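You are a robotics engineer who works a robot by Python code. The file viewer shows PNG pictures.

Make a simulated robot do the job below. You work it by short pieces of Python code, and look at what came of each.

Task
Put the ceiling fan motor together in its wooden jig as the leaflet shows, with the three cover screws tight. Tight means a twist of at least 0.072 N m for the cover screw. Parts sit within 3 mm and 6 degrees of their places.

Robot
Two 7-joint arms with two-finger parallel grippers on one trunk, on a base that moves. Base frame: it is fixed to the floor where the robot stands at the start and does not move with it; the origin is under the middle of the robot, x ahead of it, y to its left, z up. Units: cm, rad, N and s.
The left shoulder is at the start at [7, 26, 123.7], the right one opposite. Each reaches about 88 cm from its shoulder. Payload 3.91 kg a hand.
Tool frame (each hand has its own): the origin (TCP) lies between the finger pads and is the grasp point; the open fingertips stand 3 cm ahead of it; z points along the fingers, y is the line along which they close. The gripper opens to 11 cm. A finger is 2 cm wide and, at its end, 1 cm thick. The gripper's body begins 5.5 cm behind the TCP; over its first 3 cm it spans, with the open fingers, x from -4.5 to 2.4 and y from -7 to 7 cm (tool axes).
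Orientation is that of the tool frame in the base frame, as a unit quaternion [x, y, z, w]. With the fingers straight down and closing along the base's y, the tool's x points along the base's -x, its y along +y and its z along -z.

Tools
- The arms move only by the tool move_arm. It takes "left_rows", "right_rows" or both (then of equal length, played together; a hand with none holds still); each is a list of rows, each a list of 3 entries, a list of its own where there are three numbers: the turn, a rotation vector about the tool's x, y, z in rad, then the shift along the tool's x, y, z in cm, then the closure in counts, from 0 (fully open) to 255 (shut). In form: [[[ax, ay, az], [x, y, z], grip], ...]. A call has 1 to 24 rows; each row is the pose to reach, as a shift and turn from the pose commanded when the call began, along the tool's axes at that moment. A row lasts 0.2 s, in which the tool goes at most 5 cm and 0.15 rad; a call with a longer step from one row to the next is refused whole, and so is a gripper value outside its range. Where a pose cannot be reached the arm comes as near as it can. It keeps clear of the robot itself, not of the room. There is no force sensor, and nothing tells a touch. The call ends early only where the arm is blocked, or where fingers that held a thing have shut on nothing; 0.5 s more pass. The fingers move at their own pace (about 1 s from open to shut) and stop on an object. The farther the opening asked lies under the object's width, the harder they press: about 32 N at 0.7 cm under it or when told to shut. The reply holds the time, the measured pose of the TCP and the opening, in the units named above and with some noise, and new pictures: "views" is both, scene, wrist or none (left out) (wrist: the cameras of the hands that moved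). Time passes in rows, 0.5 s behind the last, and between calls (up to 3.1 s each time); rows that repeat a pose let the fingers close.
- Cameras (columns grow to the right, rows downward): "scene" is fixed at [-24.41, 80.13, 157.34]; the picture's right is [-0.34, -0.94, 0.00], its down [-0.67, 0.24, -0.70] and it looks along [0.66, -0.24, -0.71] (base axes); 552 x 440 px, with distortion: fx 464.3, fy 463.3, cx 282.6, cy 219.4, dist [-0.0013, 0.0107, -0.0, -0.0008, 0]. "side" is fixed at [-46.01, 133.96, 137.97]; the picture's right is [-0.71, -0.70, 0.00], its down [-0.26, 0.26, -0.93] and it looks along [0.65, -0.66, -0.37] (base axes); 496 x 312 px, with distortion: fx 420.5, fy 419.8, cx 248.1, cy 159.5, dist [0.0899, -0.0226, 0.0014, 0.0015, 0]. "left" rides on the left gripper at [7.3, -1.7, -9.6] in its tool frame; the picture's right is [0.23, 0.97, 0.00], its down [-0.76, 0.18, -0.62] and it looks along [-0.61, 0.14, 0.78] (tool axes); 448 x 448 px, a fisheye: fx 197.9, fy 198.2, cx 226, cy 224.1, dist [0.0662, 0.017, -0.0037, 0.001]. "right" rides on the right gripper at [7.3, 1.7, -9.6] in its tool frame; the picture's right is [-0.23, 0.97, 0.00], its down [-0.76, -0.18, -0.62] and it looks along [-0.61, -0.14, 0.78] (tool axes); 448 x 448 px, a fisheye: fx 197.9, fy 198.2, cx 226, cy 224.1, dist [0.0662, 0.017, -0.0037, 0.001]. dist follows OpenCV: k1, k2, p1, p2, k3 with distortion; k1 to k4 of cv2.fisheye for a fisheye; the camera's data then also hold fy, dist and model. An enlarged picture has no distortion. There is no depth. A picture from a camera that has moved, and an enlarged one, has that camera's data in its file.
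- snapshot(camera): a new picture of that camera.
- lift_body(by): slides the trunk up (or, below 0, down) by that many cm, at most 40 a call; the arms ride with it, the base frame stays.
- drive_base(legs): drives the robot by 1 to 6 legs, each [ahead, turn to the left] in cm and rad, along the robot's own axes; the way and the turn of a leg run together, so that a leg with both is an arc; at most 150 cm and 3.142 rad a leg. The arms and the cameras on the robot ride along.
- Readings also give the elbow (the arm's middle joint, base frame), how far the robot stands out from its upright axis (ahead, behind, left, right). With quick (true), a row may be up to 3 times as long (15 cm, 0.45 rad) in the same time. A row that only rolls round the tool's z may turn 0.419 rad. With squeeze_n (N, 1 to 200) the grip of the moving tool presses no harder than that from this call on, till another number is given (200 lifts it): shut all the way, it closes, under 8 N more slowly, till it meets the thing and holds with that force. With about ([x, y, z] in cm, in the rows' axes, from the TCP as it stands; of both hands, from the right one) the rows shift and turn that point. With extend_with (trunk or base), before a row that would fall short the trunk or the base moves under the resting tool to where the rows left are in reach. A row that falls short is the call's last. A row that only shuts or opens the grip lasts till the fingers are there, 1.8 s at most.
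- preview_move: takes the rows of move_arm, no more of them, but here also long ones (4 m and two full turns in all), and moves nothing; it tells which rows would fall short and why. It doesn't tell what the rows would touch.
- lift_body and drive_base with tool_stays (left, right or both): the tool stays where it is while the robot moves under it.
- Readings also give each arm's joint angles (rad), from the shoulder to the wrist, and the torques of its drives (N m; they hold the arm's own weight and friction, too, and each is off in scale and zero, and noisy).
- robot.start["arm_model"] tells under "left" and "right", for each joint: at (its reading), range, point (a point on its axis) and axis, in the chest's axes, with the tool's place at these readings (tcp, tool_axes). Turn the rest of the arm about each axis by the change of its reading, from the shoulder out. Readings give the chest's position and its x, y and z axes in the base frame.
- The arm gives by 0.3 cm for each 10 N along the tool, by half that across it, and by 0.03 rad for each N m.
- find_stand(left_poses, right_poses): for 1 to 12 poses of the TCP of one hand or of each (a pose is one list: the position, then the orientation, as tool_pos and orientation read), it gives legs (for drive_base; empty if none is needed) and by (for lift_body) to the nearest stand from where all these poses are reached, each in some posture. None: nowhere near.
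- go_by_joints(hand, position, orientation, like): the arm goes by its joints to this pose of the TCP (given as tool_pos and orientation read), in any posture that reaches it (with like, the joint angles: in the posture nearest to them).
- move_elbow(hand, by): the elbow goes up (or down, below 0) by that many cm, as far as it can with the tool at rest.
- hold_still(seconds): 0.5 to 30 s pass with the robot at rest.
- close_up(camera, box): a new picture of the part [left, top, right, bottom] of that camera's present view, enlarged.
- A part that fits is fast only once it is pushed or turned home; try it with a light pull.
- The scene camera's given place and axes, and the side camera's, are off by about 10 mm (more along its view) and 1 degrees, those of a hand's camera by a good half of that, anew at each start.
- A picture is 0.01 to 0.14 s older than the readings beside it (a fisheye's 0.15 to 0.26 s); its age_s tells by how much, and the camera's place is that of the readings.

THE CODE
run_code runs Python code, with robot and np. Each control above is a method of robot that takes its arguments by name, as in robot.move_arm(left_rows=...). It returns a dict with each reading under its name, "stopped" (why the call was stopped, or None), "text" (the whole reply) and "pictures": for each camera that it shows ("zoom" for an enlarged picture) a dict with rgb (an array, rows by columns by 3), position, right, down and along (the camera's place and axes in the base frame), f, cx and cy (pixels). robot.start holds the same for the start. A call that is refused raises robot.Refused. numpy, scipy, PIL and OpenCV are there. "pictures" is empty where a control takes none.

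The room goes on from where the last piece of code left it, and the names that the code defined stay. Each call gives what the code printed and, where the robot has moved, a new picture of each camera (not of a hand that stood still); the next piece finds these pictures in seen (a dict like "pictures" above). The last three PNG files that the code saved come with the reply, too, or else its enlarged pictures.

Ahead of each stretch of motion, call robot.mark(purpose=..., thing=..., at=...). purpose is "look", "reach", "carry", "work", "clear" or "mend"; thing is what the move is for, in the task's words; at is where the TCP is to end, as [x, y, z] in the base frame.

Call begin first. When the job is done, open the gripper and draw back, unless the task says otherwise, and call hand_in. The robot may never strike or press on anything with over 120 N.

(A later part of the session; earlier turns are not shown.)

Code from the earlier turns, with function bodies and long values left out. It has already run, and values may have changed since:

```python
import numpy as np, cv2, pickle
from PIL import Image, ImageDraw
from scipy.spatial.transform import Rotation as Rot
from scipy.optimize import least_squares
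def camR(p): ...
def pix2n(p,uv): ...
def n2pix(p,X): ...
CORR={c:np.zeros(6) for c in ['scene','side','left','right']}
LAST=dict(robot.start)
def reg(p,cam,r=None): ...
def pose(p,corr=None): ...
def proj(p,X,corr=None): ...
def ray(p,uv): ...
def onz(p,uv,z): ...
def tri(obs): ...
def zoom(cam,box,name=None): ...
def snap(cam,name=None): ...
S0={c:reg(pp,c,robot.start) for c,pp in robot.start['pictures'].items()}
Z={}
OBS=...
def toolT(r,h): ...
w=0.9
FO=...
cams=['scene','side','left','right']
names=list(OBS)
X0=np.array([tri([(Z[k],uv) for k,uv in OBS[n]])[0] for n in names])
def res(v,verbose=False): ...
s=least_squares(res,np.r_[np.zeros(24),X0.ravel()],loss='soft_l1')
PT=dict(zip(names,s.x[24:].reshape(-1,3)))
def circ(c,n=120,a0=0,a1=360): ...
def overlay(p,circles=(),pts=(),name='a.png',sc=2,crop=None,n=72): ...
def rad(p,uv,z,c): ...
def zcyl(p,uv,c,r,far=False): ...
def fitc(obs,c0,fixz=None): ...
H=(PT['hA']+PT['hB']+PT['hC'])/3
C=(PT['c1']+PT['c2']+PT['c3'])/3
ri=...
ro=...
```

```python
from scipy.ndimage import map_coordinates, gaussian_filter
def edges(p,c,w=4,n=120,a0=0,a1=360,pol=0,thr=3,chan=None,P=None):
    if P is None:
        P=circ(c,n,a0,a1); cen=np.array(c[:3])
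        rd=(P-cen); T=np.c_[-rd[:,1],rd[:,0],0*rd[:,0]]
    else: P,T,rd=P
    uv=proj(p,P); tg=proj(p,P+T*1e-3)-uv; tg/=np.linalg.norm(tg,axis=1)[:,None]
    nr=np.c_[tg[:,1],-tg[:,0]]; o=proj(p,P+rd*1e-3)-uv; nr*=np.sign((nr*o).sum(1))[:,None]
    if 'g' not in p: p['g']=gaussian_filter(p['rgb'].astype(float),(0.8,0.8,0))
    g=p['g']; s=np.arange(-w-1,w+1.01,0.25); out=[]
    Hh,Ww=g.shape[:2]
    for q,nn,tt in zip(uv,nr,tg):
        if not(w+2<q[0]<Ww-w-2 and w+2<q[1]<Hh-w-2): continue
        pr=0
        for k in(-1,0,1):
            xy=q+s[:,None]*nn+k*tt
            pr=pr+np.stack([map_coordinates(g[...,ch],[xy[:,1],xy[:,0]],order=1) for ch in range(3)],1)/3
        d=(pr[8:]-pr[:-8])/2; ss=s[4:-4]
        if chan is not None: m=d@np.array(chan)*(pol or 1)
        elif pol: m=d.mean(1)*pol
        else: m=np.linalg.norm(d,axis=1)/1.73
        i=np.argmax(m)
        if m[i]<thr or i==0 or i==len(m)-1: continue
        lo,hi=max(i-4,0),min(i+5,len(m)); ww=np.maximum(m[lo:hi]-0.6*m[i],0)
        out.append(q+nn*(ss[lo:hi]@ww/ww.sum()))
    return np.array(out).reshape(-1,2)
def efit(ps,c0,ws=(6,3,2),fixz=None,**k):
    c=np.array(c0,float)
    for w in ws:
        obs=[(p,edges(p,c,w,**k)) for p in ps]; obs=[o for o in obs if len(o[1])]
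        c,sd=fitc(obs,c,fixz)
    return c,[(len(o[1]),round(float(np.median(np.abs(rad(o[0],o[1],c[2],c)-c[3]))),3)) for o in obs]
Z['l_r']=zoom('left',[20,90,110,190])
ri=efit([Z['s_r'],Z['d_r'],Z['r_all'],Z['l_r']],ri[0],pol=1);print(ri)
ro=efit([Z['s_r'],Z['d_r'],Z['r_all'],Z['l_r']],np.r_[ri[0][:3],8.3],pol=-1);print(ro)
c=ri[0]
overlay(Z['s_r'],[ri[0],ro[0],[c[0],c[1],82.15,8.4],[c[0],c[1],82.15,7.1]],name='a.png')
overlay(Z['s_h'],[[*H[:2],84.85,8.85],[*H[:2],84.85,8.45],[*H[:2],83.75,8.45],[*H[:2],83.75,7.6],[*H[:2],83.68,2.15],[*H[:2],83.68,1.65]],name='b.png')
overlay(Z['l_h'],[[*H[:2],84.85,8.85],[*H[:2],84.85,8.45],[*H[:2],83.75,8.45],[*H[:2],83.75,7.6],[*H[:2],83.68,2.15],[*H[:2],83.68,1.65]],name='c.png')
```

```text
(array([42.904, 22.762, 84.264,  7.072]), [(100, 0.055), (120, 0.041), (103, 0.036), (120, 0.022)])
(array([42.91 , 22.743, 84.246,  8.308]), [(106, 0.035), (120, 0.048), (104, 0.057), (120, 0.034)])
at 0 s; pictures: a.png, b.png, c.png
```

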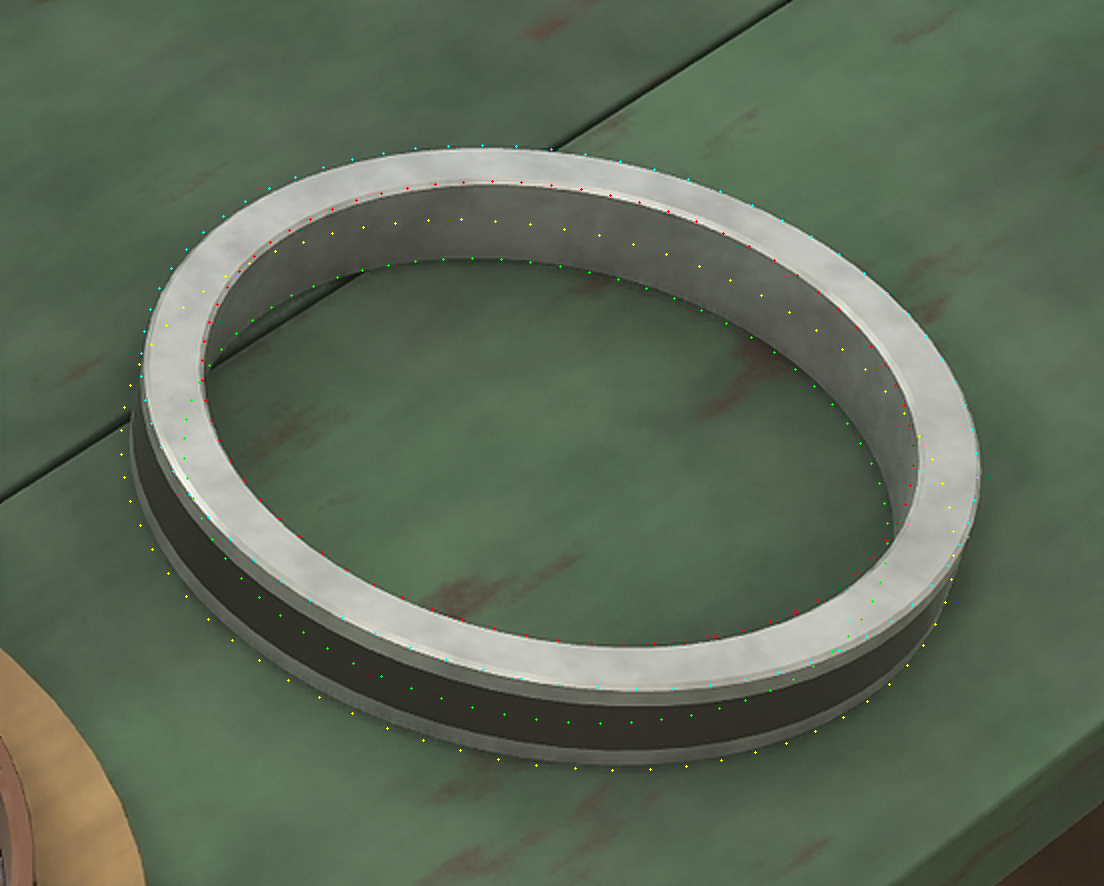

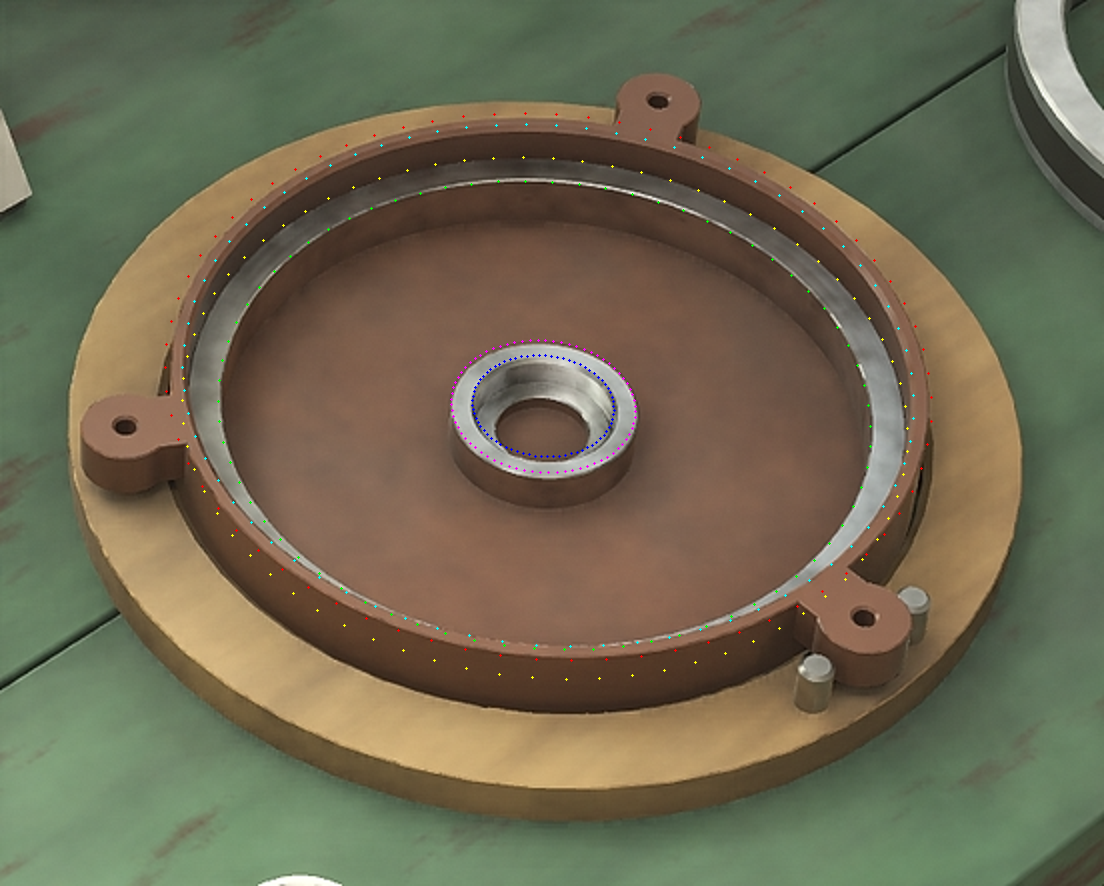

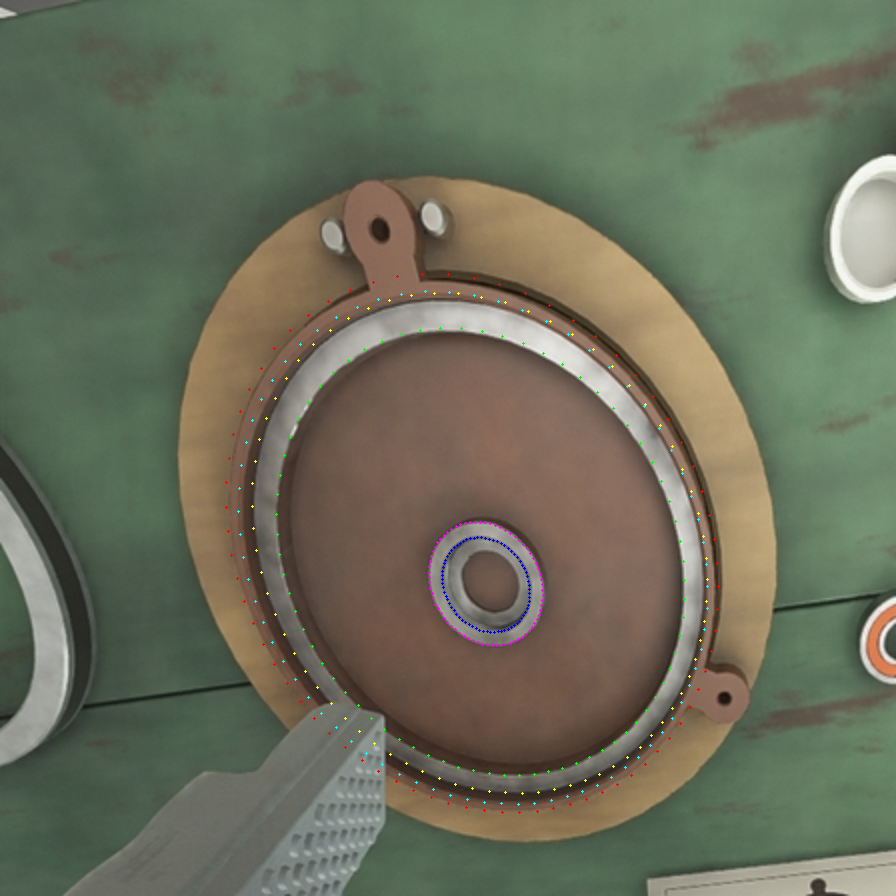

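```python
TZ=82.12
print('driver',onz(Z['d_st'],[(272,66),(192,104),(120,138)],TZ+1.45))
print('table',onz(S0['scene'],[(521,154),(146,440),(14,232),(366,72)],TZ))
for nm,o in dict(TR=[('scene',(223,63)),('side',(160,93))],TL=[('scene',(20,140)),('side',(44,127))],BR=[('scene',(272,192)),('side',(204,177))],BL=[('scene',(106,287)),('side',(116,245))]).items():
    print(nm,tri([(S0[c],uv) for c,uv in o]))
AM=robot.start['arm_model']
def fk(h,q,chest=None):
    m=AM[h]; R=np.eye(3); t=np.zeros(3); pts=[]
    for i in range(7):
        a=np.array(m['axis'][i]); a/=np.linalg.norm(a); p=np.array(m['point'][i]); pts.append(R@p+t)
        Ri=Rot.from_rotvec(a*(q[i]-m['at'][i])).as_matrix(); t=t+R@(p-Ri@p); R=R@Ri
    Rc,tc=chest if chest is not None else (np.array(LAST['chest axes']).T,np.array(LAST['chest position']))
    return Rc@R@np.array(m['tool_axes']).T, tc+Rc@(R@np.array(m['tcp'])+t), np.array(pts)@Rc.T+tc
def ik(h,R,t,q0,chest=None,wq=0.02):
    rg=np.array(AM[h]['range']); q0=np.array(q0)
    def f(q):
        Rq,tq,_=fk(h,q,chest); return np.r_[tq-t,30*Rot.from_matrix(R.T@Rq).as_rotvec(),wq*(q-q0)]
    s=least_squares(f,np.clip(q0,rg[:,0]+.021,rg[:,1]-.021),bounds=(rg[:,0]+.02,rg[:,1]-.02)); return s.x,np.linalg.norm(s.fun[:6])
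def down(yaw): return Rot.from_euler('z',yaw,degrees=True).as_matrix()@np.diag([-1.,1,-1])
def quat(R): return [float(x) for x in Rot.from_matrix(R).as_quat()]
for h in('left','right'): print(fk(h,LAST[h+'_joint angles'])[:2])
q0=LAST['left_joint angles']
for nm,t in dict(ring=[42.9,30.4,86.3],house=[38.3,46.8,86],blue=[63.8,15.7,85.5],stator=[64.9,49.4,94],drv=[76,33,85.3],cover=[22.3,78.5,88],sc3=[64.8,24,86.5],lugA=[29,43,103]).items():
    print(nm,ik('left',down(0),np.array(t),q0))
Z['d_drv']=zoom('side',[190,116,240,148],'a.png')
```

```text
driver [[82.508 17.08  83.57 ]
 [79.484 28.357 83.57 ]
 [77.056 37.515 83.57 ]]
table [[ 42.527  -8.941  82.12 ]
 [  4.829  90.81   82.12 ]
 [ 56.702 110.995  82.12 ]
 [ 92.377   9.755  82.12 ]]
TR (array([ 63.613,  60.999, 108.549]), [0.07173307831292429, 0.07173307831290374])
TL (array([ 50.67 , 100.082, 108.368]), [0.48304464137530817, 0.4830446413753491])
BR (array([50.121, 55.456, 82.505]), [0.22414459574106205, 0.22414459574105042])
BL (array([36.191, 94.102, 81.54 ]), [0.08880607393825452, 0.08880607393824977])
(array([[-1.   ,  0.002, -0.   ],
       [ 0.002,  1.   ,  0.011],
       [ 0.   ,  0.011, -1.   ]]), array([ 36.024,  53.181, 108.088]))
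(array([[-1.   , -0.   ,  0.001],
       [-0.   ,  1.   ,  0.012],
       [-0.001,  0.012, -1.   ]]), array([ 31.261,   4.018, 110.196]))
ring (array([-1.132,  2.546,  0.412,  2.134, -0.572, -0.096,  2.833]), np.float64(3.5188213360664524))
house (array([-1.056,  2.254,  0.152,  2.024, -0.536, -0.072,  2.425]), np.float64(2.3827740766981708e-05))
blue (array([-1.132,  2.546,  0.685,  1.852, -0.6  ,  0.118,  2.772]), np.float64(18.78348999566064))
stator (array([-1.132,  2.546,  0.308,  1.258, -0.576,  0.571,  2.343]), np.float64(4.671733422831623))
drv (array([-1.132,  2.546,  0.489,  1.498, -0.499,  0.292,  2.538]), np.float64(18.9959900054912))
cover (array([-0.35 ,  1.866, -0.796,  1.357, -0.445,  0.471,  1.58 ]), np.float64(3.0287280402935205e-05))
sc3 (array([-1.132,  2.546,  0.609,  1.745, -0.604,  0.177,  2.682]), np.float64(14.64677873398771))
lugA (array([-0.376,  2.546, -0.343,  2.493, -0.376,  0.062,  2.546]), np.float64(0.7087035818011096))
at 0 s; pictures: a.png
```

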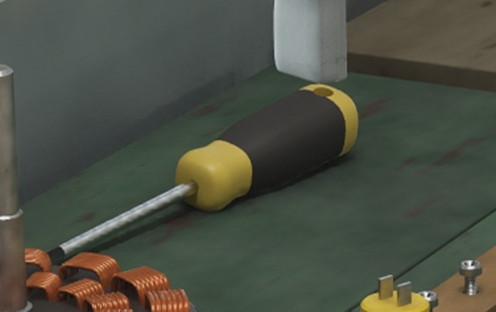

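```python
import copy
AM=copy.deepcopy(robot.start['arm_model'])
Rc0=np.array(robot.start['chest axes']).T; tc0=np.array(robot.start['chest position'])
for h in AM:
    m=AM[h]; dl=Rc0.T@(np.array(robot.start[h+'_tool_pos'])-tc0)-Rc0@np.array(m['tcp']); print(dl)
    m['point']=np.array(m['point'])@Rc0.T+dl; m['axis']=np.array(m['axis'])@Rc0.T; m['axis']/=np.linalg.norm(m['axis'],axis=1)[:,None]
    m['tcp']=Rc0@np.array(m['tcp'])+dl; m['tool_axes']=np.array(m['tool_axes'])@Rc0.T
    m['K']=[np.array([[0,-a[2],a[1]],[a[2],0,-a[0]],[-a[1],a[0],0]]) for a in m['axis']]; m['range']=np.array(m['range'])
def chestof(r): return np.array(r['chest axes']).T,np.array(r['chest position'])
def fkj(h,q,chest=None):
    m=AM[h]; R,t=chest if chest is not None else chestof(LAST); pts=[];ax=[]
    for i in range(7):
        p=m['point'][i]; pts.append(R@p+t); ax.append(R@m['axis'][i]); a=q[i]-m['at'][i]; K=m['K'][i]
        Ri=np.eye(3)+np.sin(a)*K+(1-np.cos(a))*K@K; t=t+R@(p-Ri@p); R=R@Ri
    T=R@m['tcp']+t; pts=np.array(pts); ax=np.array(ax)
    return R@m['tool_axes'].T,T,pts,np.r_[np.cross(ax,T-pts).T,30*ax.T]
def fk(h,q,chest=None): return fkj(h,q,chest)[:3]
def ik(h,R,t,q0,chest=None,it=60,k0=0.3):
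    rg=AM[h]['range']; q=np.array(q0,float); mid=rg.mean(1); hw=(rg[:,1]-rg[:,0])/2
    for i in range(it):
        Rq,tq,_,J=fkj(h,q,chest); e=np.r_[t-tq,30*cv2.Rodrigues(R@Rq.T)[0].ravel()]
        Jp=J.T@np.linalg.inv(J@J.T+1.0*np.eye(6)); x=(q-mid)/hw
        dq=Jp@e-(np.eye(7)-np.linalg.pinv(J)@J)@(k0*x**5/hw)*(i<it-4)
        q=np.clip(q+dq*min(1,.3/np.abs(dq).max()),rg[:,0],rg[:,1])
    return q,np.linalg.norm(e),np.minimum(q-rg[:,0],rg[:,1]-q).min()
def stance(x,y,th,dz=0): return Rot.from_euler('z',th).as_matrix(),np.array([x,y,123.72+dz])
tests=[('right','ring',[42.9,15,86.3],0),('right','ringp',[38.3,39,88],0),('right','blue',[63.8,15.7,85.5],20),('right','house',[38.3,46.8,86],60),('right','stator',[64.9,49.4,94],40),('right','statup',[64.9,49.4,101],40),
('right','sc1',[62,31.4,86.5],20),('right','lugA',[29,43.3,89],21),('right','lugC',[46,40.5,89],141),('right','lugB',[39.9,56.6,89],261),('right','lugB',[39.9,56.6,89],81),('right','drv',[80,26,85.5],-75),('right','drv',[80,26,85.5],105),
('left','orange',[36.5,63.3,85.5],20),('left','cover',[22.3,78.5,88],20),('left','house',[38.3,46.8,90],20),('left','clip',[23,58.8,86],20),('left','lugA',[29,43.3,107],20),('left','lugB',[39.9,56.6,107],20),('left','lugC',[46,40.5,107],20)]
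for st in [(11.8,12.2,0.8,0),(9,16,0.7,0),(6,22,0.5,0),(8.5,14.7,1.05,0)]:
    print(st); ch=stance(*st)
    for h,nm,t,yaw in tests:
        q0=np.array(robot.start[h+'_joint angles']); best=None
        for j7 in(-2,0,2):
            q0[6]=j7; o=ik(h,down(yaw),np.array(t,float),q0,ch)
            if best is None or o[1]-o[2]<best[1]-best[2]: best=o
        print('  ',h,nm,yaw,best[0],round(best[1],2),round(best[2],2),fk(h,best[0],ch)[2][3])
```

```text
3   1.006 -1.237  0.327  2.642] 0.0 0.23 [ 61.501  26.35  126.546]
   right statup 40 [ 1.834  0.065 -2.097  1.076 -1.239  0.469  2.692] 0.0 0.23 [ 60.913  25.748 132.26 ]
   right sc1 20 [ 1.67   0.48  -2.166  1.832 -1.017 -0.05  -2.95 ] 0.0 0.05 [ 70.365  13.399 125.6  ]
   right lugA 21 [ 1.656 -0.342 -1.975  1.746 -1.131  0.006 -2.207] 0.0 0.06 [ 48.393  34.622 125.617]
   right lugC 141 [ 1.679  0.061 -2.049  1.831 -1.088 -0.012  1.651] 0.0 0.38 [ 61.326  26.514 126.579]
   right lugB 261 [ 1.597 -0.382 -2.042  1.    -1.169  0.273 -0.752] 0.0 0.02 [ 47.076  35.119 123.366]
   right lugB 81 [ 1.569 -0.374 -1.983  0.974 -1.224  0.225  2.346] 0.0 0.03 [ 47.243  35.044 122.572]
   right drv -75 [ 1.559  0.69  -2.036  1.314 -1.11   0.107 -1.952] 0.0 0.36 [ 72.551   5.955 122.145]
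   right drv 105 [ 1.545  0.694 -2.004  1.308 -1.13   0.094  1.178] 0.0 0.34 [ 72.559   5.815 121.796]
   left orange 20 [-1.152  2.566  0.784  1.733 -0.791  0.071  2.509] 20.53 0.0 [  6.033  70.529 135.19 ]
   left cover 20 [-1.152  2.566  0.477  1.585 -0.654  0.262  2.109] 6.42 0.0 [  5.468  70.867 134.507]
   left house 20 [-1.152  2.566  1.034  2.094 -0.977 -0.089  3.002] 25.41 0.0 [  6.309  70.243 135.855]
   left clip 20 [-1.152  2.566  0.648  2.149 -0.743 -0.196  2.62 ] 10.75 0.0 [  5.81   70.683 134.865]
   left lugA 20 [-0.987  2.566  1.284  2.451 -1.051  0.216  3.002] 9.99 0.0 [  4.646  68.161 141.46 ]
   left lugB 20 [-1.134  2.566  1.218  1.82  -1.234  0.351  2.665] 14.59 0.0 [  6.233  69.873 136.928]
   left lugC 20 [-1.152  2.566  1.392  1.987 -1.228  0.264  3.002] 26.3 0.0 [  6.379  69.854 136.884]
(9, 16, 0.7, 0)
   right ring 0 [ 1.577  0.317 -2.357  2.513 -1.095 -0.65  -1.887] 4.47 0.0 [ 65.321  16.738 121.909]
   right ringp 0 [ 1.658 -0.071 -2.049  1.965 -1.088 -0.098 -2.022] 0.0 0.33 [ 56.243  28.889 125.749]
   right blue 20 [ 1.517  0.928 -1.97   2.027 -1.182 -0.22   2.984] 0.0 0.02 [ 68.457  -5.274 121.338]
code15:25: RuntimeWarning: divide by zero encountered in scalar divide
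  q=np.clip(q+dq*min(1,.3/np.abs(dq).max()),rg[:,0],rg[:,1])
   right house 60 [ 1.519 -0.158 -1.931  1.582 -1.219 -0.055  2.963] 0.0 0.04 [ 53.496  31.024 120.897]
   right stator 40 [ 1.673  0.005 -2.059  0.923 -1.231  0.371  2.529] 0.0 0.23 [ 58.301  26.867 126.304]
   right statup 40 [ 1.829  0.004 -2.127  0.999 -1.232  0.512  2.582] 0.0 0.23 [ 57.748  26.298 131.968]
   right sc1 20 [ 1.736  0.41  -2.3    1.775 -0.894  0.024 -3.002] 1.35 0.0 [ 66.517  13.502 127.709]
   right lugA 21 [ 1.66  -0.326 -1.978  1.829 -1.128 -0.026 -2.247] 0.0 0.08 [ 48.169  34.39  125.774]
   right lugC 141 [ 1.681  0.068 -2.052  1.839 -1.086 -0.015  1.551] 0.0 0.38 [ 59.87   25.103 126.622]
   right lugB 261 [ 1.603 -0.373 -2.023  1.078 -1.169  0.24  -0.791] 0.0 0.03 [ 46.66   35.164 123.623]
   right lugB 81 [ 1.577 -0.366 -1.974  1.059 -1.216  0.2    2.316] 0.0 0.04 [ 46.838  35.07  122.899]
   right drv -75 [ 1.555  0.58  -2.069  1.136 -1.099  0.193 -2.098] 0.0 0.37 [ 68.251   7.768 121.87 ]
   right drv 105 [ 1.534  0.587 -2.016  1.123 -1.133  0.167  1.019] 0.0 0.33 [ 68.256   7.573 121.335]
   left orange 20 [-1.152  2.566  0.777  1.813 -0.79   0.023  2.644] 18.94 0.0 [  9.075  74.623 135.172]
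   left cover 20 [-1.152  2.495  0.467  1.751 -0.668  0.149  2.227] 3.62 0.0 [  6.064  75.883 133.895]
   left house 20 [-1.152  2.566  1.065  2.134 -1.027 -0.117  3.002] 24.33 0.0 [  9.348  74.265 135.94 ]
   left clip 20 [-1.152  2.566  0.651  2.246 -0.756 -0.279  2.803] 11.38 0.0 [  8.884  74.784 134.872]
   left lugA 20 [-0.912  2.566  1.233  2.5   -0.962  0.162  3.002] 13.13 0.0 [  6.432  71.576 143.381]
   left lugB 20 [-1.126  2.566  1.23   1.885 -1.233  0.341  2.811] 13.39 0.0 [  9.142  73.862 137.195]
   left lugC 20 [-1.152  2.566  1.413  1.994 -1.255  0.249  3.002] 25.46 0.0 [  9.351  73.887 136.946]
(6, 22, 0.5, 0)
   right ring 0 [ 1.585  0.491 -2.252  2.506 -1.117 -0.519 -2.324] 0.0 0.01 [ 62.36    5.259 122.413]
   right ringp 0 [ 1.659 -0.096 -2.048  1.969 -1.087 -0.1   -2.193] 0.0 0.31 [ 54.272  26.011 125.764]
   right blue 20 [ 1.534  0.788 -1.965  1.819 -1.167 -0.126  2.732] 0.0 0.27 [ 61.559  -5.549 121.629]
   right house 60 [ 1.526 -0.209 -1.944  1.603 -1.208 -0.055  2.834] 0.0 0.17 [ 51.294  29.277 121.133]
   right stator 40 [ 1.661 -0.209 -2.21   0.687 -1.187  0.555  2.35 ] 0.0 0.19 [ 51.64   29.03  125.339]
   right statup 40 [ 1.814 -0.197 -2.247  0.783 -1.195  0.672  2.401] 0.0 0.2 [ 51.438  28.364 130.807]
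   right sc1 20 [ 1.547  0.386 -1.941  1.572 -1.191 -0.022  2.908] 0.0 0.09 [ 61.754   9.669 121.919]
   right lugA 21 [ 1.658 -0.349 -1.973  1.9   -1.135 -0.057 -2.359] 0.0 0.05 [ 47.346  32.783 125.701]
   right lugC 141 [ 1.678  0.013 -2.044  1.796 -1.088  0.003  1.368] 0.0 0.38 [ 56.611  22.618 126.524]
   right lugB 261 [ 1.593 -0.401 -1.989  1.106 -1.193  0.205 -0.909] 2.08 0.0 [ 45.795  33.94  123.369]
   right lugB 81 [ 1.574 -0.401 -1.957  1.093 -1.225  0.177  2.21 ] 1.79 0.0 [ 45.751  33.957 122.839]
   right drv -75 [ 1.526  0.275 -2.221  0.726 -1.062  0.446 -2.321] 0.0 0.34 [ 60.757  13.274 120.366]
   right drv 105 [ 1.496  0.274 -2.117  0.665 -1.14   0.386  0.734] 0.0 0.33 [ 60.613  13.438 119.497]
   left orange 20 [-1.152  2.566  0.72   1.974 -0.768 -0.078  2.878] 14.62 0.0 [ 17.655  79.528 135.032]
   left cover 20 [-1.119  2.308  0.389  2.033 -0.696 -0.054  2.408] 0.0 0.03 [  8.355  83.947 132.698]
   left house 20 [-1.152  2.566  1.068  2.215 -1.079 -0.159  3.002] 21.92 0.0 [ 17.918  79.029 135.949]
   left clip 20 [-1.152  2.566  0.597  2.426 -0.755 -0.463  3.002] 11.38 0.0 [ 17.487  79.722 134.752]
   left lugA 20 [-1.022  2.566  1.396  2.513 -1.066  0.231 -2.462] 16.33 0.0 [ 16.133  77.736 140.78 ]
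   left lugB 20 [-1.099  2.566  1.236  2.039 -1.229  0.318  3.002] 7.7 0.0 [ 17.297  78.49  138.053]
   left lugC 20 [-1.152  2.566  1.433  2.022 -1.297  0.237  3.002] 22.1 0.0 [ 17.83   78.647 137.004]
(8.5, 14.7, 1.05, 0)
   right ring 0 [ 0.861  1.05  -2.437  2.513  1.173 -1.636  1.838] 14.62 0.0 [ 69.089   4.114 108.69 ]
   right ringp 0 [ 1.663  0.245 -2.124  2.245 -1.089 -0.247 -1.749] 0.0 0.27 [ 58.808  36.85  125.714]
   right blue 20 [ 1.195  1.461 -1.688  2.231 -1.195 -0.326  2.982] 0.0 0.02 [ 70.093  -5.082 120.905]
   right house 60 [ 1.659  0.156 -2.159  1.932 -1.    -0.11  -2.992] 0.0 0.01 [ 56.173  38.874 125.513]
   right stator 40 [ 1.737  0.587 -2.032  1.462 -1.218  0.176  2.797] 0.0 0.2 [ 66.984  26.951 127.985]
   right statup 40 [ 1.919  0.573 -2.117  1.512 -1.236  0.31   2.834] 0.0 0.17 [ 66.174  26.219 133.701]
   right sc1 20 [ 1.614  0.985 -2.08   2.043 -1.133 -0.187 -3.001] 0.0 0.0 [ 72.09   12.961 123.376]
   right lugA 21 [ 1.687 -0.039 -2.056  2.101 -1.087 -0.137 -1.951] 0.0 0.36 [ 49.531  42.489 126.815]
   right lugC 141 [ 1.688  0.46  -2.103  2.147 -1.106 -0.163  1.779] 0.0 0.36 [ 64.423  30.966 126.427]
   right lugB 261 [ 1.664  0.082 -2.057  1.545 -1.094  0.105 -0.469] 0.0 0.37 [ 53.665  40.453 125.982]
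   right lugB 81 [ 1.627  0.099 -1.989  1.532 -1.161  0.071  2.643] 0.0 0.31 [ 54.153  40.218 124.75 ]
   right drv -75 [ 1.499  1.172 -1.919  1.475 -1.155  0.011 -2.043] 0.0 0.31 [ 72.339   5.923 121.589]
   right drv 105 [ 1.481  1.174 -1.89   1.472 -1.167  0.004  1.092] 0.0 0.3 [ 72.321   5.841 121.365]
   left orange 20 [-1.152  2.566  0.964  1.68  -0.867  0.053  2.526] 37.34 0.0 [-11.258  69.643 135.661]
   left cover 20 [-1.152  2.566  0.775  1.432 -0.811  0.284  2.075] 22.77 0.0 [-11.533  69.795 135.168]
   left house 20 [-1.152  2.566  1.155  2.058 -1.019 -0.106  3.002] 40.73 0.0 [-11.082  69.464 136.197]
   left clip 20 [-1.152  2.566  0.908  2.018 -0.874 -0.118  2.614] 24.83 0.0 [-11.329  69.691 135.511]
   left lugA 20 [-1.077  2.566  1.411  2.285 -1.119  0.212  3.002] 23.34 0.0 [-11.549  68.277 139.191]
   left lugB 20 [-1.152  2.566  1.296  1.724 -1.193  0.335  2.683] 32.98 0.0 [-11.022  69.321 136.606]
   left lugC 20 [-1.152  2.566  1.448  1.982 -1.198  0.204  3.002] 42.11 0.0 [-11.027  69.159 137.049]
at 0 s; pictures: none, as the robot has not moved
```

```python
import warnings; warnings.filterwarnings('ignore')
rng=np.random.default_rng(0)
def multi(h,R,t,ch=None,n=30):
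    rg=AM[h]['range']; out=[]
    for i in range(n):
        o=ik(h,R,np.array(t,float),rng.uniform(rg[:,0],rg[:,1]),ch,it=90)
        if o[1]<0.05 and not any(np.abs(o[0]-p[0]).max()<0.4 for p in out): out.append(o)
    return sorted(out,key=lambda o:-o[2])
ch=stance(10,14,0.65)
for t in([38.3,46.8,88],[22.3,78.5,88],[46,40.5,105]):
    for o in multi('left',down(20),t,ch): print(t,o[0],round(o[2],2),fk('left',o[0],ch)[2][3])
q=lambda y:quat(down(y))
print(robot.find_stand(left_poses=[[22.3,78.5,88]+q(20),[38.3,46.8,90]+q(20),[46,40.5,105]+q(20),[29,43.3,105]+q(20)],right_poses=[[80,26,85.5]+q(-75),[64.9,49.4,100]+q(20),[50,25.5,86]+q(-70),[39.9,56.6,89]+q(-99)]))
print(onz(S0['right'],[(200,101),(140,50),(262,45),(165,88),(240,85)],25))
print(onz(S0['scene'],[(500,333),(420,372),(412,400),(450,345)],25))
print('leg foot',onz(S0['scene'],[(420,324)],0))
```

```text
[22.3, 78.5, 88] [ 1.624  0.968 -2.011  1.683 -1.174 -0.013  1.975] 0.29 [  0.771  76.8   123.765]
[22.3, 78.5, 88] [ 1.78  -0.056  2.288  1.726  0.846  0.107  2.779] 0.22 [ 29.455  61.713 129.673]
{'stopped': None, 'text': 'legs: None\nby: None', 'legs': None, 'by': None, 'pictures': {}}
[[ 26.316  -5.689  25.   ]
 [ -3.653 -24.358  25.   ]
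 [  8.704  25.546  25.   ]
 [ 16.118 -19.042  25.   ]
 [ 23.683  12.977  25.   ]]
[[ 22.236 -10.692  25.   ]
 [ 19.406  20.046  25.   ]
 [ 12.868  26.615  25.   ]
 [ 23.962   6.62   25.   ]]
leg foot [[44.571 -1.499  0.   ]]
at 0 s; pictures: scene, side
```

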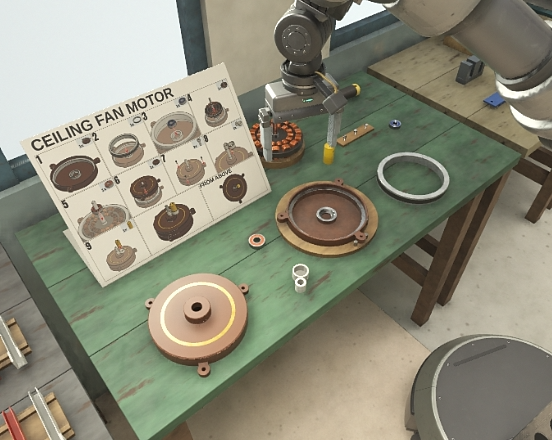

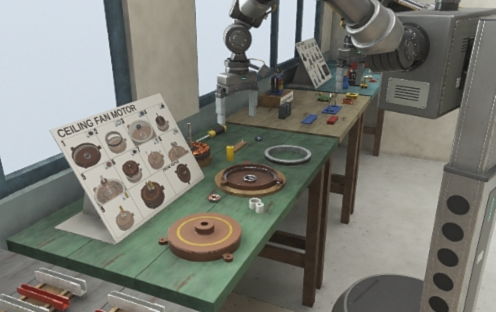

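```python
def ikfree(h,t,ch,q0=(1.65,0.3,-2.05,1.7,-1.1,0,0),R=None):
    rg=AM[h]['range']; old=rg[6].copy(); rg[6]=[-30,30]
    o=ik(h,down(0) if R is None else R,np.array(t,float),q0,ch,it=35); rg[6]=old
    return o
tests=[('right','ring',[40.2,30,86.3]),('right','ringfar',[50.1,25.5,86.3]),('right','blue',[63.8,15.7,85.5]),('right','house',[38.3,46.8,86]),('right','stator',[64.9,49.4,94]),('right','statup',[64.9,49.4,101]),
('right','lugA',[29,43.3,89]),('right','lugC',[46,40.5,89]),('right','lugB',[39.9,56.6,89]),('right','drv',[80,26,85.5]),
('left','orange',[36.5,63.3,85.5]),('left','cover',[22.3,78.5,88]),('left','house',[38.3,46.8,90]),('left','houseup',[38.3,46.8,103]),('left','clip',[23,58.8,86]),('left','lugA',[29,43.3,107]),('left','lugB',[39.9,56.6,107]),('left','lugC',[46,40.5,107])]
out=[]
for u in(7,10,13):
  for v in (8,14,20):
    for th in (0.4,0.55,0.7):
      for dz in (0,5):
        x,y=u*.935-v*.353,u*.353+v*.935; ch=stance(x,y,th,dz)
        rs=[ikfree(h,t,ch) for h,nm,t in tests]; sc=[o[2]-o[1]*.05 for o in rs]; i=np.argsort(sc)
        out.append((round(min(sc),2),u,v,th,dz,[(tests[j][:2],round(sc[j],2)) for j in i[:3]]))
for o in sorted(out,reverse=True)[:14]: print(o)
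```

```text
(np.float64(0.1), 13, 14, 0.7, 0, [(('right', 'lugB'), np.float64(0.1)), (('right', 'lugA'), np.float64(0.13)), (('left', 'lugA'), np.float64(0.18))])
(np.float64(0.09), 10, 14, 0.7, 0, [(('right', 'lugB'), np.float64(0.09)), (('left', 'lugC'), np.float64(0.15)), (('right', 'lugA'), np.float64(0.19))])
(np.float64(0.08), 13, 14, 0.7, 5, [(('right', 'lugB'), np.float64(0.08)), (('right', 'lugA'), np.float64(0.14)), (('left', 'lugA'), np.float64(0.18))])
(np.float64(0.07), 13, 20, 0.55, 0, [(('right', 'lugB'), np.float64(0.07)), (('right', 'lugA'), np.float64(0.13)), (('left', 'lugA'), np.float64(0.13))])
(np.float64(0.07), 10, 20, 0.55, 0, [(('right', 'lugB'), np.float64(0.07)), (('right', 'drv'), np.float64(0.13)), (('right', 'statup'), np.float64(0.14))])
(np.float64(0.07), 10, 14, 0.7, 5, [(('right', 'lugB'), np.float64(0.07)), (('left', 'lugC'), np.float64(0.14)), (('right', 'lugA'), np.float64(0.19))])
(np.float64(0.06), 13, 20, 0.55, 5, [(('right', 'lugB'), np.float64(0.06)), (('right', 'lugA'), np.float64(0.13)), (('left', 'lugA'), np.float64(0.14))])
(np.float64(0.05), 13, 20, 0.7, 0, [(('left', 'lugC'), np.float64(0.05)), (('right', 'ring'), np.float64(0.11)), (('right', 'ringfar'), np.float64(0.22))])
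(np.float64(0.03), 13, 20, 0.7, 5, [(('left', 'lugC'), np.float64(0.03)), (('right', 'ring'), np.float64(0.24)), (('right', 'lugA'), np.float64(0.24))])
(np.float64(0.0), 10, 20, 0.7, 0, [(('left', 'lugC'), np.float64(0.0)), (('right', 'ring'), np.float64(0.19)), (('left', 'house'), np.float64(0.23))])
(np.float64(-0.01), 10, 20, 0.7, 5, [(('left', 'lugC'), np.float64(-0.01)), (('left', 'house'), np.float64(0.23)), (('left', 'houseup'), np.float64(0.25))])
(np.float64(-0.04), 7, 14, 0.7, 0, [(('right', 'stator'), np.float64(-0.04)), (('right', 'statup'), np.float64(-0.04)), (('right', 'lugB'), np.float64(0.08))])
(np.float64(-0.11), 10, 20, 0.55, 5, [(('right', 'drv'), np.float64(-0.11)), (('right', 'lugB'), np.float64(0.05)), (('right', 'stator'), np.float64(0.1))])
(np.float64(-0.16), 7, 20, 0.7, 0, [(('left', 'lugC'), np.float64(-0.16)), (('right', 'statup'), np.float64(0.21)), (('left', 'house'), np.float64(0.21))])
at 0 s; pictures: none, as the robot has not moved
```

```python
def segd(a,b,c,d):
    s=np.linspace(0,1,60)[:,None]; P=a+(b-a)*s; u=np.clip((P-c)@(d-c)/((d-c)@(d-c)),0,1)[:,None]
    return np.linalg.norm(P-(c+u*(d-c)),axis=1).min()
def clearview(h,q,ch,X,cam='scene'):
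    R,t,P=fk(h,q,ch); c=pose(S0[cam])[1]; K=[P[1],P[3],P[4],P[5],P[6]]
    return round(min(segd(K[i],K[i+1],c,np.array(X,float)) for i in range(4)),1)
for u,v,th,dz in [(12,16,.68,0),(12.5,13,.74,0),(13,13,.8,0),(13,13,.8,8),(13,10,.85,0),(13,10,.85,8),(14,13,.76,8)]:
    x,y=u*.935-v*.353,u*.353+v*.935; ch=stance(x,y,th,dz); print(u,v,th,dz,(x,y))
    s=''
    for h,nm,t in tests:
        o=ikfree(h,t,ch); s+=f' {h[0]}.{nm} {o[2]-.05*o[1]:.2f}'+(f'/{clearview(h,o[0],ch,[t[0],t[1],86])}' if h=='left' else '')
    print(s)
    for t in [(0,85,97),(5,85,97),(10,85,97),(-5,85,97)]:
        o=ikfree('left',t,ch); print('   idle',t,o[0],round(o[2],2),[clearview('left',o[0],ch,X) for X in(H,PT['hA'],PT['hB'],ri[0][:3])])
```

```text
12 16 0.68 0 (5.572000000000001, 19.196)
 r.ring 0.24 r.ringfar 0.31 r.blue 0.35 r.house 0.31 r.stator 0.35 r.statup 0.31 r.lugA 0.17 r.lugC 0.40 r.lugB 0.13 r.drv 0.40 l.orange 0.36/7.6 l.cover 0.32/3.3 l.house 0.36/10.5 l.houseup 0.39/14.3 l.clip 0.33/7.9 l.lugA 0.22/14.6 l.lugB 0.38/16.1 l.lugC 0.16/15.2
   idle (0, 85, 97) [ 2.     1.416 -2.079  1.941 -1.466  0.03   1.401] 0.0 [np.float64(14.8), np.float64(11.7), np.float64(13.8), np.float64(13.0)]
   idle (5, 85, 97) [ 2.016  1.267 -2.168  1.909 -1.369  0.066  1.5  ] 0.1 [np.float64(11.4), np.float64(8.6), np.float64(12.3), np.float64(10.9)]
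   idle (10, 85, 97) [ 1.981  1.124 -2.18   1.849 -1.298  0.103  1.576] 0.17 [np.float64(8.1), np.float64(5.5), np.float64(8.6), np.float64(8.8)]
   idle (-5, 85, 97) [ 1.76   1.556 -1.761  1.948 -1.466  0.002  1.282] 0.0 [np.float64(17.4), np.float64(14.3), np.float64(15.3), np.float64(14.4)]
12.5 13 0.74 0 (7.0985000000000005, 16.567500000000003)
 r.ring 0.25 r.ringfar 0.29 r.blue 0.34 r.house 0.30 r.stator 0.36 r.statup 0.32 r.lugA 0.16 r.lugC 0.40 r.lugB 0.12 r.drv 0.40 l.orange 0.36/8.0 l.cover 0.32/3.6 l.house 0.37/11.5 l.houseup 0.40/15.9 l.clip 0.35/7.3 l.lugA 0.22/16.4 l.lugB 0.38/17.7 l.lugC 0.16/17.2
   idle (0, 85, 97) [ 2.015  1.31  -2.156  1.796 -1.396  0.074  1.29 ] 0.07 [np.float64(14.2), np.float64(11.7), np.float64(12.4), np.float64(13.3)]
   idle (5, 85, 97) [ 1.988  1.175 -2.182  1.765 -1.322  0.111  1.387] 0.14 [np.float64(10.9), np.float64(8.3), np.float64(10.4), np.float64(10.8)]
   idle (10, 85, 97) [ 1.95   1.042 -2.182  1.707 -1.269  0.149  1.46 ] 0.2 [np.float64(7.4), np.float64(5.0), np.float64(7.9), np.float64(8.4)]
   idle (-5, 85, 97) [ 1.988  1.446 -2.055  1.797 -1.466  0.034  1.172] 0.0 [np.float64(16.2), np.float64(14.9), np.float64(14.5), np.float64(15.4)]
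13 13 0.8 0 (7.566000000000002, 16.744)
 r.ring 0.18 r.ringfar 0.22 r.blue 0.33 r.house 0.36 r.stator 0.37 r.statup 0.35 r.lugA 0.20 r.lugC 0.39 r.lugB 0.20 r.drv 0.39 l.orange 0.36/8.0 l.cover 0.33/4.1 l.house 0.31/11.4 l.houseup 0.34/16.1 l.clip 0.36/7.1 l.lugA 0.26/16.6 l.lugB 0.38/18.1 l.lugC 0.10/17.7
   idle (0, 85, 97) [ 1.997  1.21  -2.18   1.769 -1.339  0.103  1.297] 0.13 [np.float64(13.5), np.float64(11.5), np.float64(11.9), np.float64(13.3)]
   idle (5, 85, 97) [ 1.961  1.08  -2.183  1.732 -1.282  0.136  1.387] 0.18 [np.float64(10.5), np.float64(8.1), np.float64(9.8), np.float64(10.7)]
   idle (10, 85, 97) [ 1.925  0.95  -2.176  1.668 -1.241  0.173  1.455] 0.23 [np.float64(7.2), np.float64(4.8), np.float64(7.4), np.float64(8.3)]
   idle (-5, 85, 97) [ 2.014  1.341 -2.141  1.778 -1.416  0.068  1.184] 0.05 [np.float64(15.6), np.float64(14.8), np.float64(14.1), np.float64(15.7)]
13 13 0.8 8 (7.566000000000002, 16.744)
 r.ring 0.36 r.ringfar 0.38 r.blue 0.47 r.house 0.36 r.stator 0.40 r.statup 0.37 r.lugA 0.21 r.lugC 0.40 r.lugB 0.18 r.drv 0.50 l.orange 0.35/8.7 l.cover 0.37/5.5 l.house 0.31/12.4 l.houseup 0.32/18.5 l.clip 0.37/7.5 l.lugA 0.28/19.7 l.lugB 0.38/19.9 l.lugC 0.08/19.9
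   idle (0, 85, 97) [ 1.647  1.208 -1.992  1.69  -1.22  -0.014  1.245] 0.25 [np.float64(11.1), np.float64(8.8), np.float64(11.1), np.float64(10.1)]
   idle (5, 85, 97) [ 1.657  1.082 -2.02   1.65  -1.196  0.012  1.332] 0.27 [np.float64(7.8), np.float64(5.5), np.float64(8.6), np.float64(7.5)]
   idle (10, 85, 97) [ 1.658  0.954 -2.037  1.583 -1.176  0.046  1.398] 0.29 [np.float64(4.6), np.float64(2.3), np.float64(5.2), np.float64(5.0)]
   idle (-5, 85, 97) [ 1.619  1.33  -1.944  1.706 -1.246 -0.032  1.139] 0.22 [np.float64(14.3), np.float64(12.0), np.float64(13.3), np.float64(12.6)]
13 10 0.85 0 (8.625000000000002, 13.939)
 r.ring 0.22 r.ringfar 0.23 r.blue 0.32 r.house 0.35 r.stator 0.37 r.statup 0.34 r.lugA 0.19 r.lugC 0.39 r.lugB 0.19 r.drv 0.39 l.orange 0.35/8.6 l.cover 0.33/6.7 l.house 0.33/12.2 l.houseup 0.36/17.7 l.clip 0.36/6.4 l.lugA 0.28/18.1 l.lugB 0.38/19.8 l.lugC 0.11/19.8
   idle (0, 85, 97) [ 1.956  1.106 -2.188  1.603 -1.296  0.161  1.187] 0.17 [np.float64(11.6), np.float64(10.6), np.float64(10.2), np.float64(12.9)]
   idle (5, 85, 97) [ 1.922  0.985 -2.184  1.564 -1.256  0.194  1.271] 0.21 [np.float64(9.2), np.float64(7.3), np.float64(7.8), np.float64(10.1)]
   idle (10, 85, 97) [ 1.891  0.862 -2.178  1.498 -1.225  0.231  1.335] 0.24 [np.float64(6.1), np.float64(3.9), np.float64(5.5), np.float64(7.5)]
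   idle (-5, 85, 97) [ 1.987  1.224 -2.182  1.613 -1.349  0.129  1.082] 0.12 [np.float64(13.9), np.float64(13.0), np.float64(12.7), np.float64(15.6)]
13 10 0.85 8 (8.625000000000002, 13.939)
 r.ring 0.36 r.ringfar 0.38 r.blue 0.47 r.house 0.35 r.stator 0.40 r.statup 0.37 r.lugA 0.20 r.lugC 0.40 r.lugB 0.16 r.drv 0.50 l.orange 0.35/8.7 l.cover 0.37/8.2 l.house 0.33/12.4 l.houseup 0.34/19.7 l.clip 0.37/6.6 l.lugA 0.30/21.0 l.lugB 0.37/21.3 l.lugC 0.09/21.7
   idle (0, 85, 97) [ 1.648  1.107 -2.013  1.524 -1.2    0.051  1.14 ] 0.27 [np.float64(10.3), np.float64(8.4), np.float64(9.4), np.float64(10.0)]
   idle (5, 85, 97) [ 1.65   0.988 -2.031  1.482 -1.182  0.077  1.22 ] 0.28 [np.float64(7.3), np.float64(5.0), np.float64(7.0), np.float64(7.2)]
   idle (10, 85, 97) [ 1.646  0.864 -2.043  1.412 -1.168  0.112  1.28 ] 0.3 [np.float64(4.0), np.float64(1.7), np.float64(4.4), np.float64(4.6)]
   idle (-5, 85, 97) [ 1.637  1.221 -1.985  1.54  -1.22   0.033  1.041] 0.25 [np.float64(12.7), np.float64(11.5), np.float64(12.0), np.float64(12.7)]
14 13 0.76 8 (8.501000000000001, 17.097)
 r.ring 0.35 r.ringfar 0.38 r.blue 0.46 r.house 0.31 r.stator 0.40 r.statup 0.37 r.lugA 0.16 r.lugC 0.39 r.lugB 0.12 r.drv 0.50 l.orange 0.36/8.7 l.cover 0.37/5.0 l.house 0.35/12.4 l.houseup 0.37/18.5 l.clip 0.36/8.0 l.lugA 0.20/19.8 l.lugB 0.38/19.7 l.lugC 0.14/19.4
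   idle (0, 85, 97) [ 1.627  1.307 -1.956  1.738 -1.242 -0.04   1.232] 0.22 [np.float64(11.0), np.float64(8.5), np.float64(11.4), np.float64(9.5)]
   idle (5, 85, 97) [ 1.651  1.18  -2.     1.707 -1.215 -0.017  1.328] 0.25 [np.float64(7.7), np.float64(5.3), np.float64(8.6), np.float64(7.0)]
   idle (10, 85, 97) [ 1.659  1.051 -2.025  1.65  -1.191  0.014  1.403] 0.28 [np.float64(4.5), np.float64(2.1), np.float64(5.2), np.float64(4.6)]
   idle (-5, 85, 97) [ 1.572  1.427 -1.882  1.744 -1.266 -0.052  1.119] 0.2 [np.float64(14.1), np.float64(11.6), np.float64(13.5), np.float64(11.9)]
at 0 s; pictures: none, as the robot has not moved
```

```python
CMD={}; LOG=[]
def yawof(R): return np.degrees(np.arctan2(-R[0,1],R[1,1]))
def upd(r,hands=('left','right'),show=True):
    global LAST
    if 'left_tool_pos' in r: LAST={k:v for k,v in r.items() if k!='pictures'}; LOG.append(LAST)
    if r['stopped']: print('STOPPED:',r['stopped'])
    if show:
        for h in hands:
            R,t=toolT(LAST,h); s=f"t={LAST['clock']} {h} pos {t} yaw {yawof(R):.1f} zaxis {R[:,2]} open {LAST[h+'_opening']} q {np.array(LAST[h+'_joint angles'])} tau {np.array(LAST[h+'_joint torques'])}"
            if h in CMD: s+=f" err {t-CMD[h][1]} {Rot.from_matrix(R@CMD[h][0].T).as_rotvec()}"
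            print(s)
    return r
robot.mark(purpose='reach',thing='rotor ring',at=[25.9,40.4,110.4])
r=upd(robot.drive_base(legs=[[0,1.19],[16.3,-0.365]]))
print(r['text'])
for h in('left','right'): print(fk(h,LAST[h+'_joint angles'])[:2])
```

```text
t=5.2 left pos [ -5.84  77.45 107.51] yaw 46.4 zaxis [ 0.003 -0.001 -1.   ] open 11.03 q [-0.188  2.224 -0.157  2.054 -0.934  0.396  2.197] tau [ 9.   14.76  5.1  -2.93  0.05 -0.1   0.12]
t=5.2 right pos [ 26.5   40.11 110.29] yaw 46.4 zaxis [ 0.004 -0.    -1.   ] open 11.02 q [ 1.951 -0.169 -1.422  2.053 -1.461  0.368 -2.442] tau [15.12  4.1   8.79 -1.58 -0.1  -0.06  0.01]
clock: 5.2
left_tool_pos: [-5.84, 77.45, 107.51]
left_orientation: [-0.394, 0.919, -0.001, 0.001]
left_opening: 11.03
left_joint angles: [-0.188, 2.224, -0.157, 2.054, -0.934, 0.396, 2.197]
left_joint torques: [9.0, 14.76, 5.1, -2.93, 0.05, -0.1, 0.12]
left_elbow: [-22.04, 62.92, 145.45]
right_tool_pos: [26.5, 40.11, 110.29]
right_orientation: [-0.394, 0.919, -0.001, 0.002]
right_opening: 11.02
right_joint angles: [1.951, -0.169, -1.422, 2.053, -1.461, 0.368, -2.442]
right_joint torques: [15.12, 4.1, 8.79, -1.58, -0.1, -0.06, 0.01]
right_elbow: [49.18, 31.98, 137.82]
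trunk travel left (down, up): [-74.7, 19.3]
robot x, y, heading: [9.18, 14.09, 0.812]
stands out: [49.0, 28.4, 64.6, 32.4]
chest position: [8.77, 13.86, 123.7]
chest axes: [[0.6898, 0.724, 0.0011], [-0.724, 0.6898, -0.002], [-0.0022, 0.0006, 1.0]]
(array([[-0.69 , -0.724,  0.002],
       [-0.724,  0.69 , -0.   ],
       [-0.001, -0.001, -1.   ]]), array([ -5.984,  77.336, 107.653]))
(array([[-0.69 , -0.724,  0.002],
       [-0.724,  0.69 , -0.001],
       [-0.001, -0.002, -1.   ]]), array([ 26.411,  39.984, 110.467]))
at 5 s; pictures: scene, right, left, side
```

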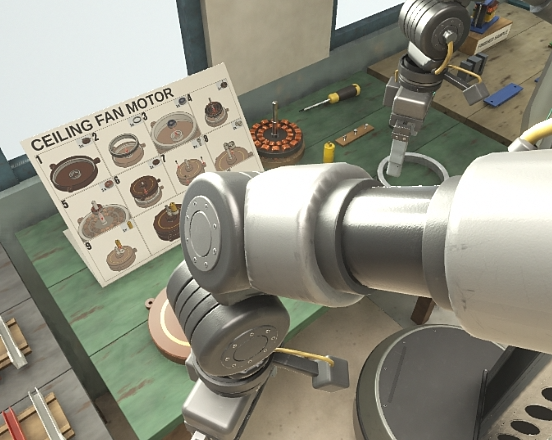

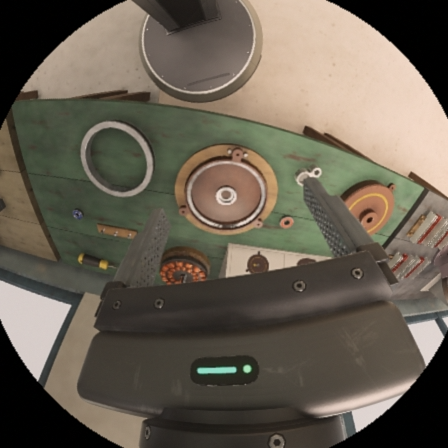

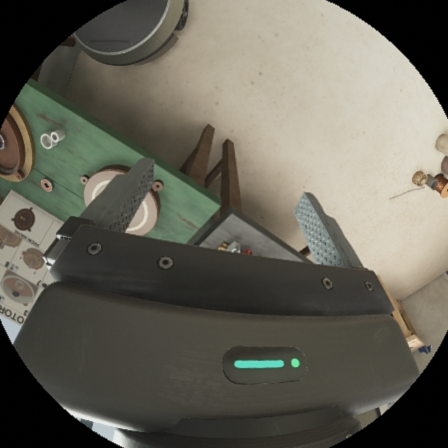

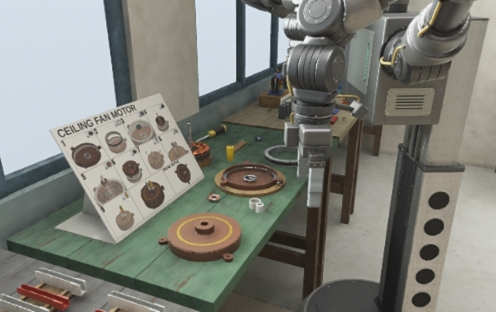

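```python
def nominal(cam):
    if cam in('scene','side'): return S0[cam]
    R0,t0=toolT(robot.start,cam); p=dict(S0[cam]); R,t=toolT(LAST,cam); M=R@R0.T
    p['position']=t+M@(p['position']-t0)
    for k in('right','down','along'): p[k]=M@p[k]
    return p
def look(cam,X,r,name=None,h=0):
    p=nominal(cam); X=np.array(X,float); P=np.r_[circ([*X[:2],X[2]-h,r],16),circ([*X[:2],X[2]+h,r],16)]
    uv=proj(p,P); lo=uv.min(0); hi=uv.max(0); Hh,Ww=p['rgb'].shape[:2]
    c=(lo+hi)/2; s=np.maximum((hi-lo)/2,np.array([Ww,Hh])/16)
    b=np.r_[np.maximum(c-s,0),np.minimum(c+s,[Ww,Hh])]
    z=zoom(cam,np.round(b),name); z['read']=LAST; return z
Z['r2_h']=look('right',H,11.5); Z['r2_r']=look('right',ri[0][:3],9)
Z['r2_s']=look('right',PT['sc2'],6); Z['r2_b']=look('right',PT['blue'],3);Z['r2_o']=look('right',PT['orange'],3)
Z['r2_d']=look('right',[79.5,28,83.5],12);Z['r2_st']=look('right',[64.9,49.4,88],8);Z['r2_c']=look('right',PT['boss'],10)
Z['l2_c']=look('left',C,11.5);Z['l2_o']=look('left',[30,60,83],8);Z['l2_h']=look('left',H,10)
Z['s2_d']=look('scene',[79.5,28,83.5],10,'b.png');Z['s2_st']=look('scene',[64.9,49.4,88],7.5,'c.png',h=3)
Z['s2_g']=look('scene',[26.5,40.1,110],6)
overlay(Z['r2_h'],[[*H[:2],84.85,8.75],[*H[:2],83.75,7.6],[*H[:2],83.6,2.15]],[PT['hA'],PT['hB'],PT['hC']],name='a.png')
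```

```text
at 5 s; pictures: b.png, c.png, a.png
```

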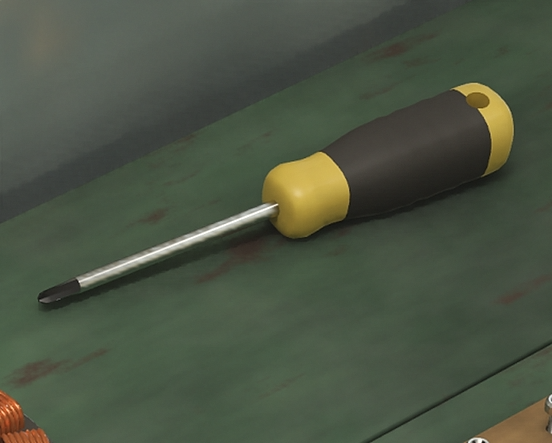

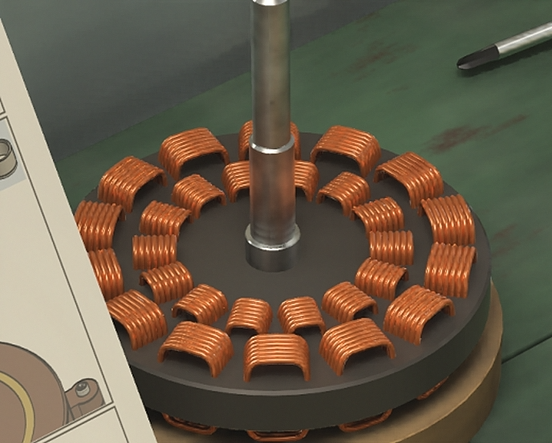

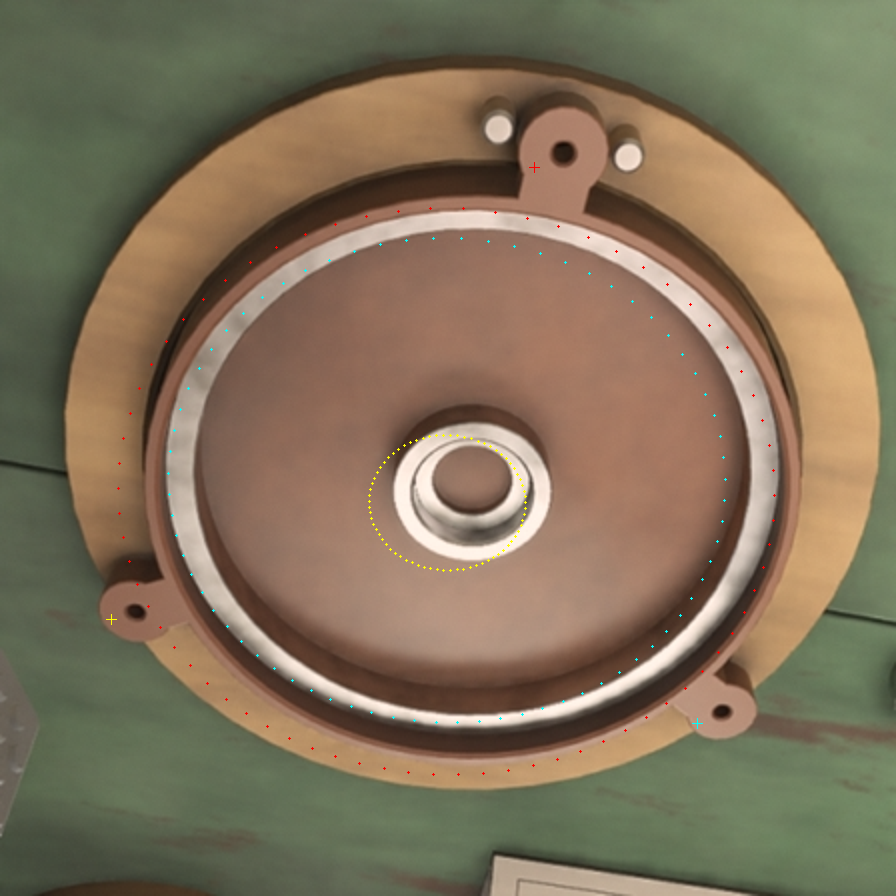

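```python
def mosaic(ps,name,cols=2):
    w=max(p['rgb'].shape[1] for p in ps); h=max(p['rgb'].shape[0] for p in ps)
    im=Image.new('RGB',(w*cols,h*((len(ps)+cols-1)//cols)))
    for i,p in enumerate(ps): im.paste(Image.fromarray(p['rgb']),(w*(i%cols),h*(i//cols)))
    im.save(name); return w,h
print(mosaic([Z['r2_s'],Z['r2_b'],Z['r2_o'],Z['r2_d']],'a.png'))
print(mosaic([Z['l2_c'],Z['l2_o'],Z['r2_c'],Z['r2_st']],'b.png'))
R,t=toolT(LAST,'right')
overlay(Z['s2_g'],[],[t+R@np.array([a*.9,b*5.5,3]) for a in(1,-1) for b in(1,-1)],name='c.png')
```

```text
(448, 448)
(448, 448)
at 5 s; pictures: a.png, b.png, c.png
```

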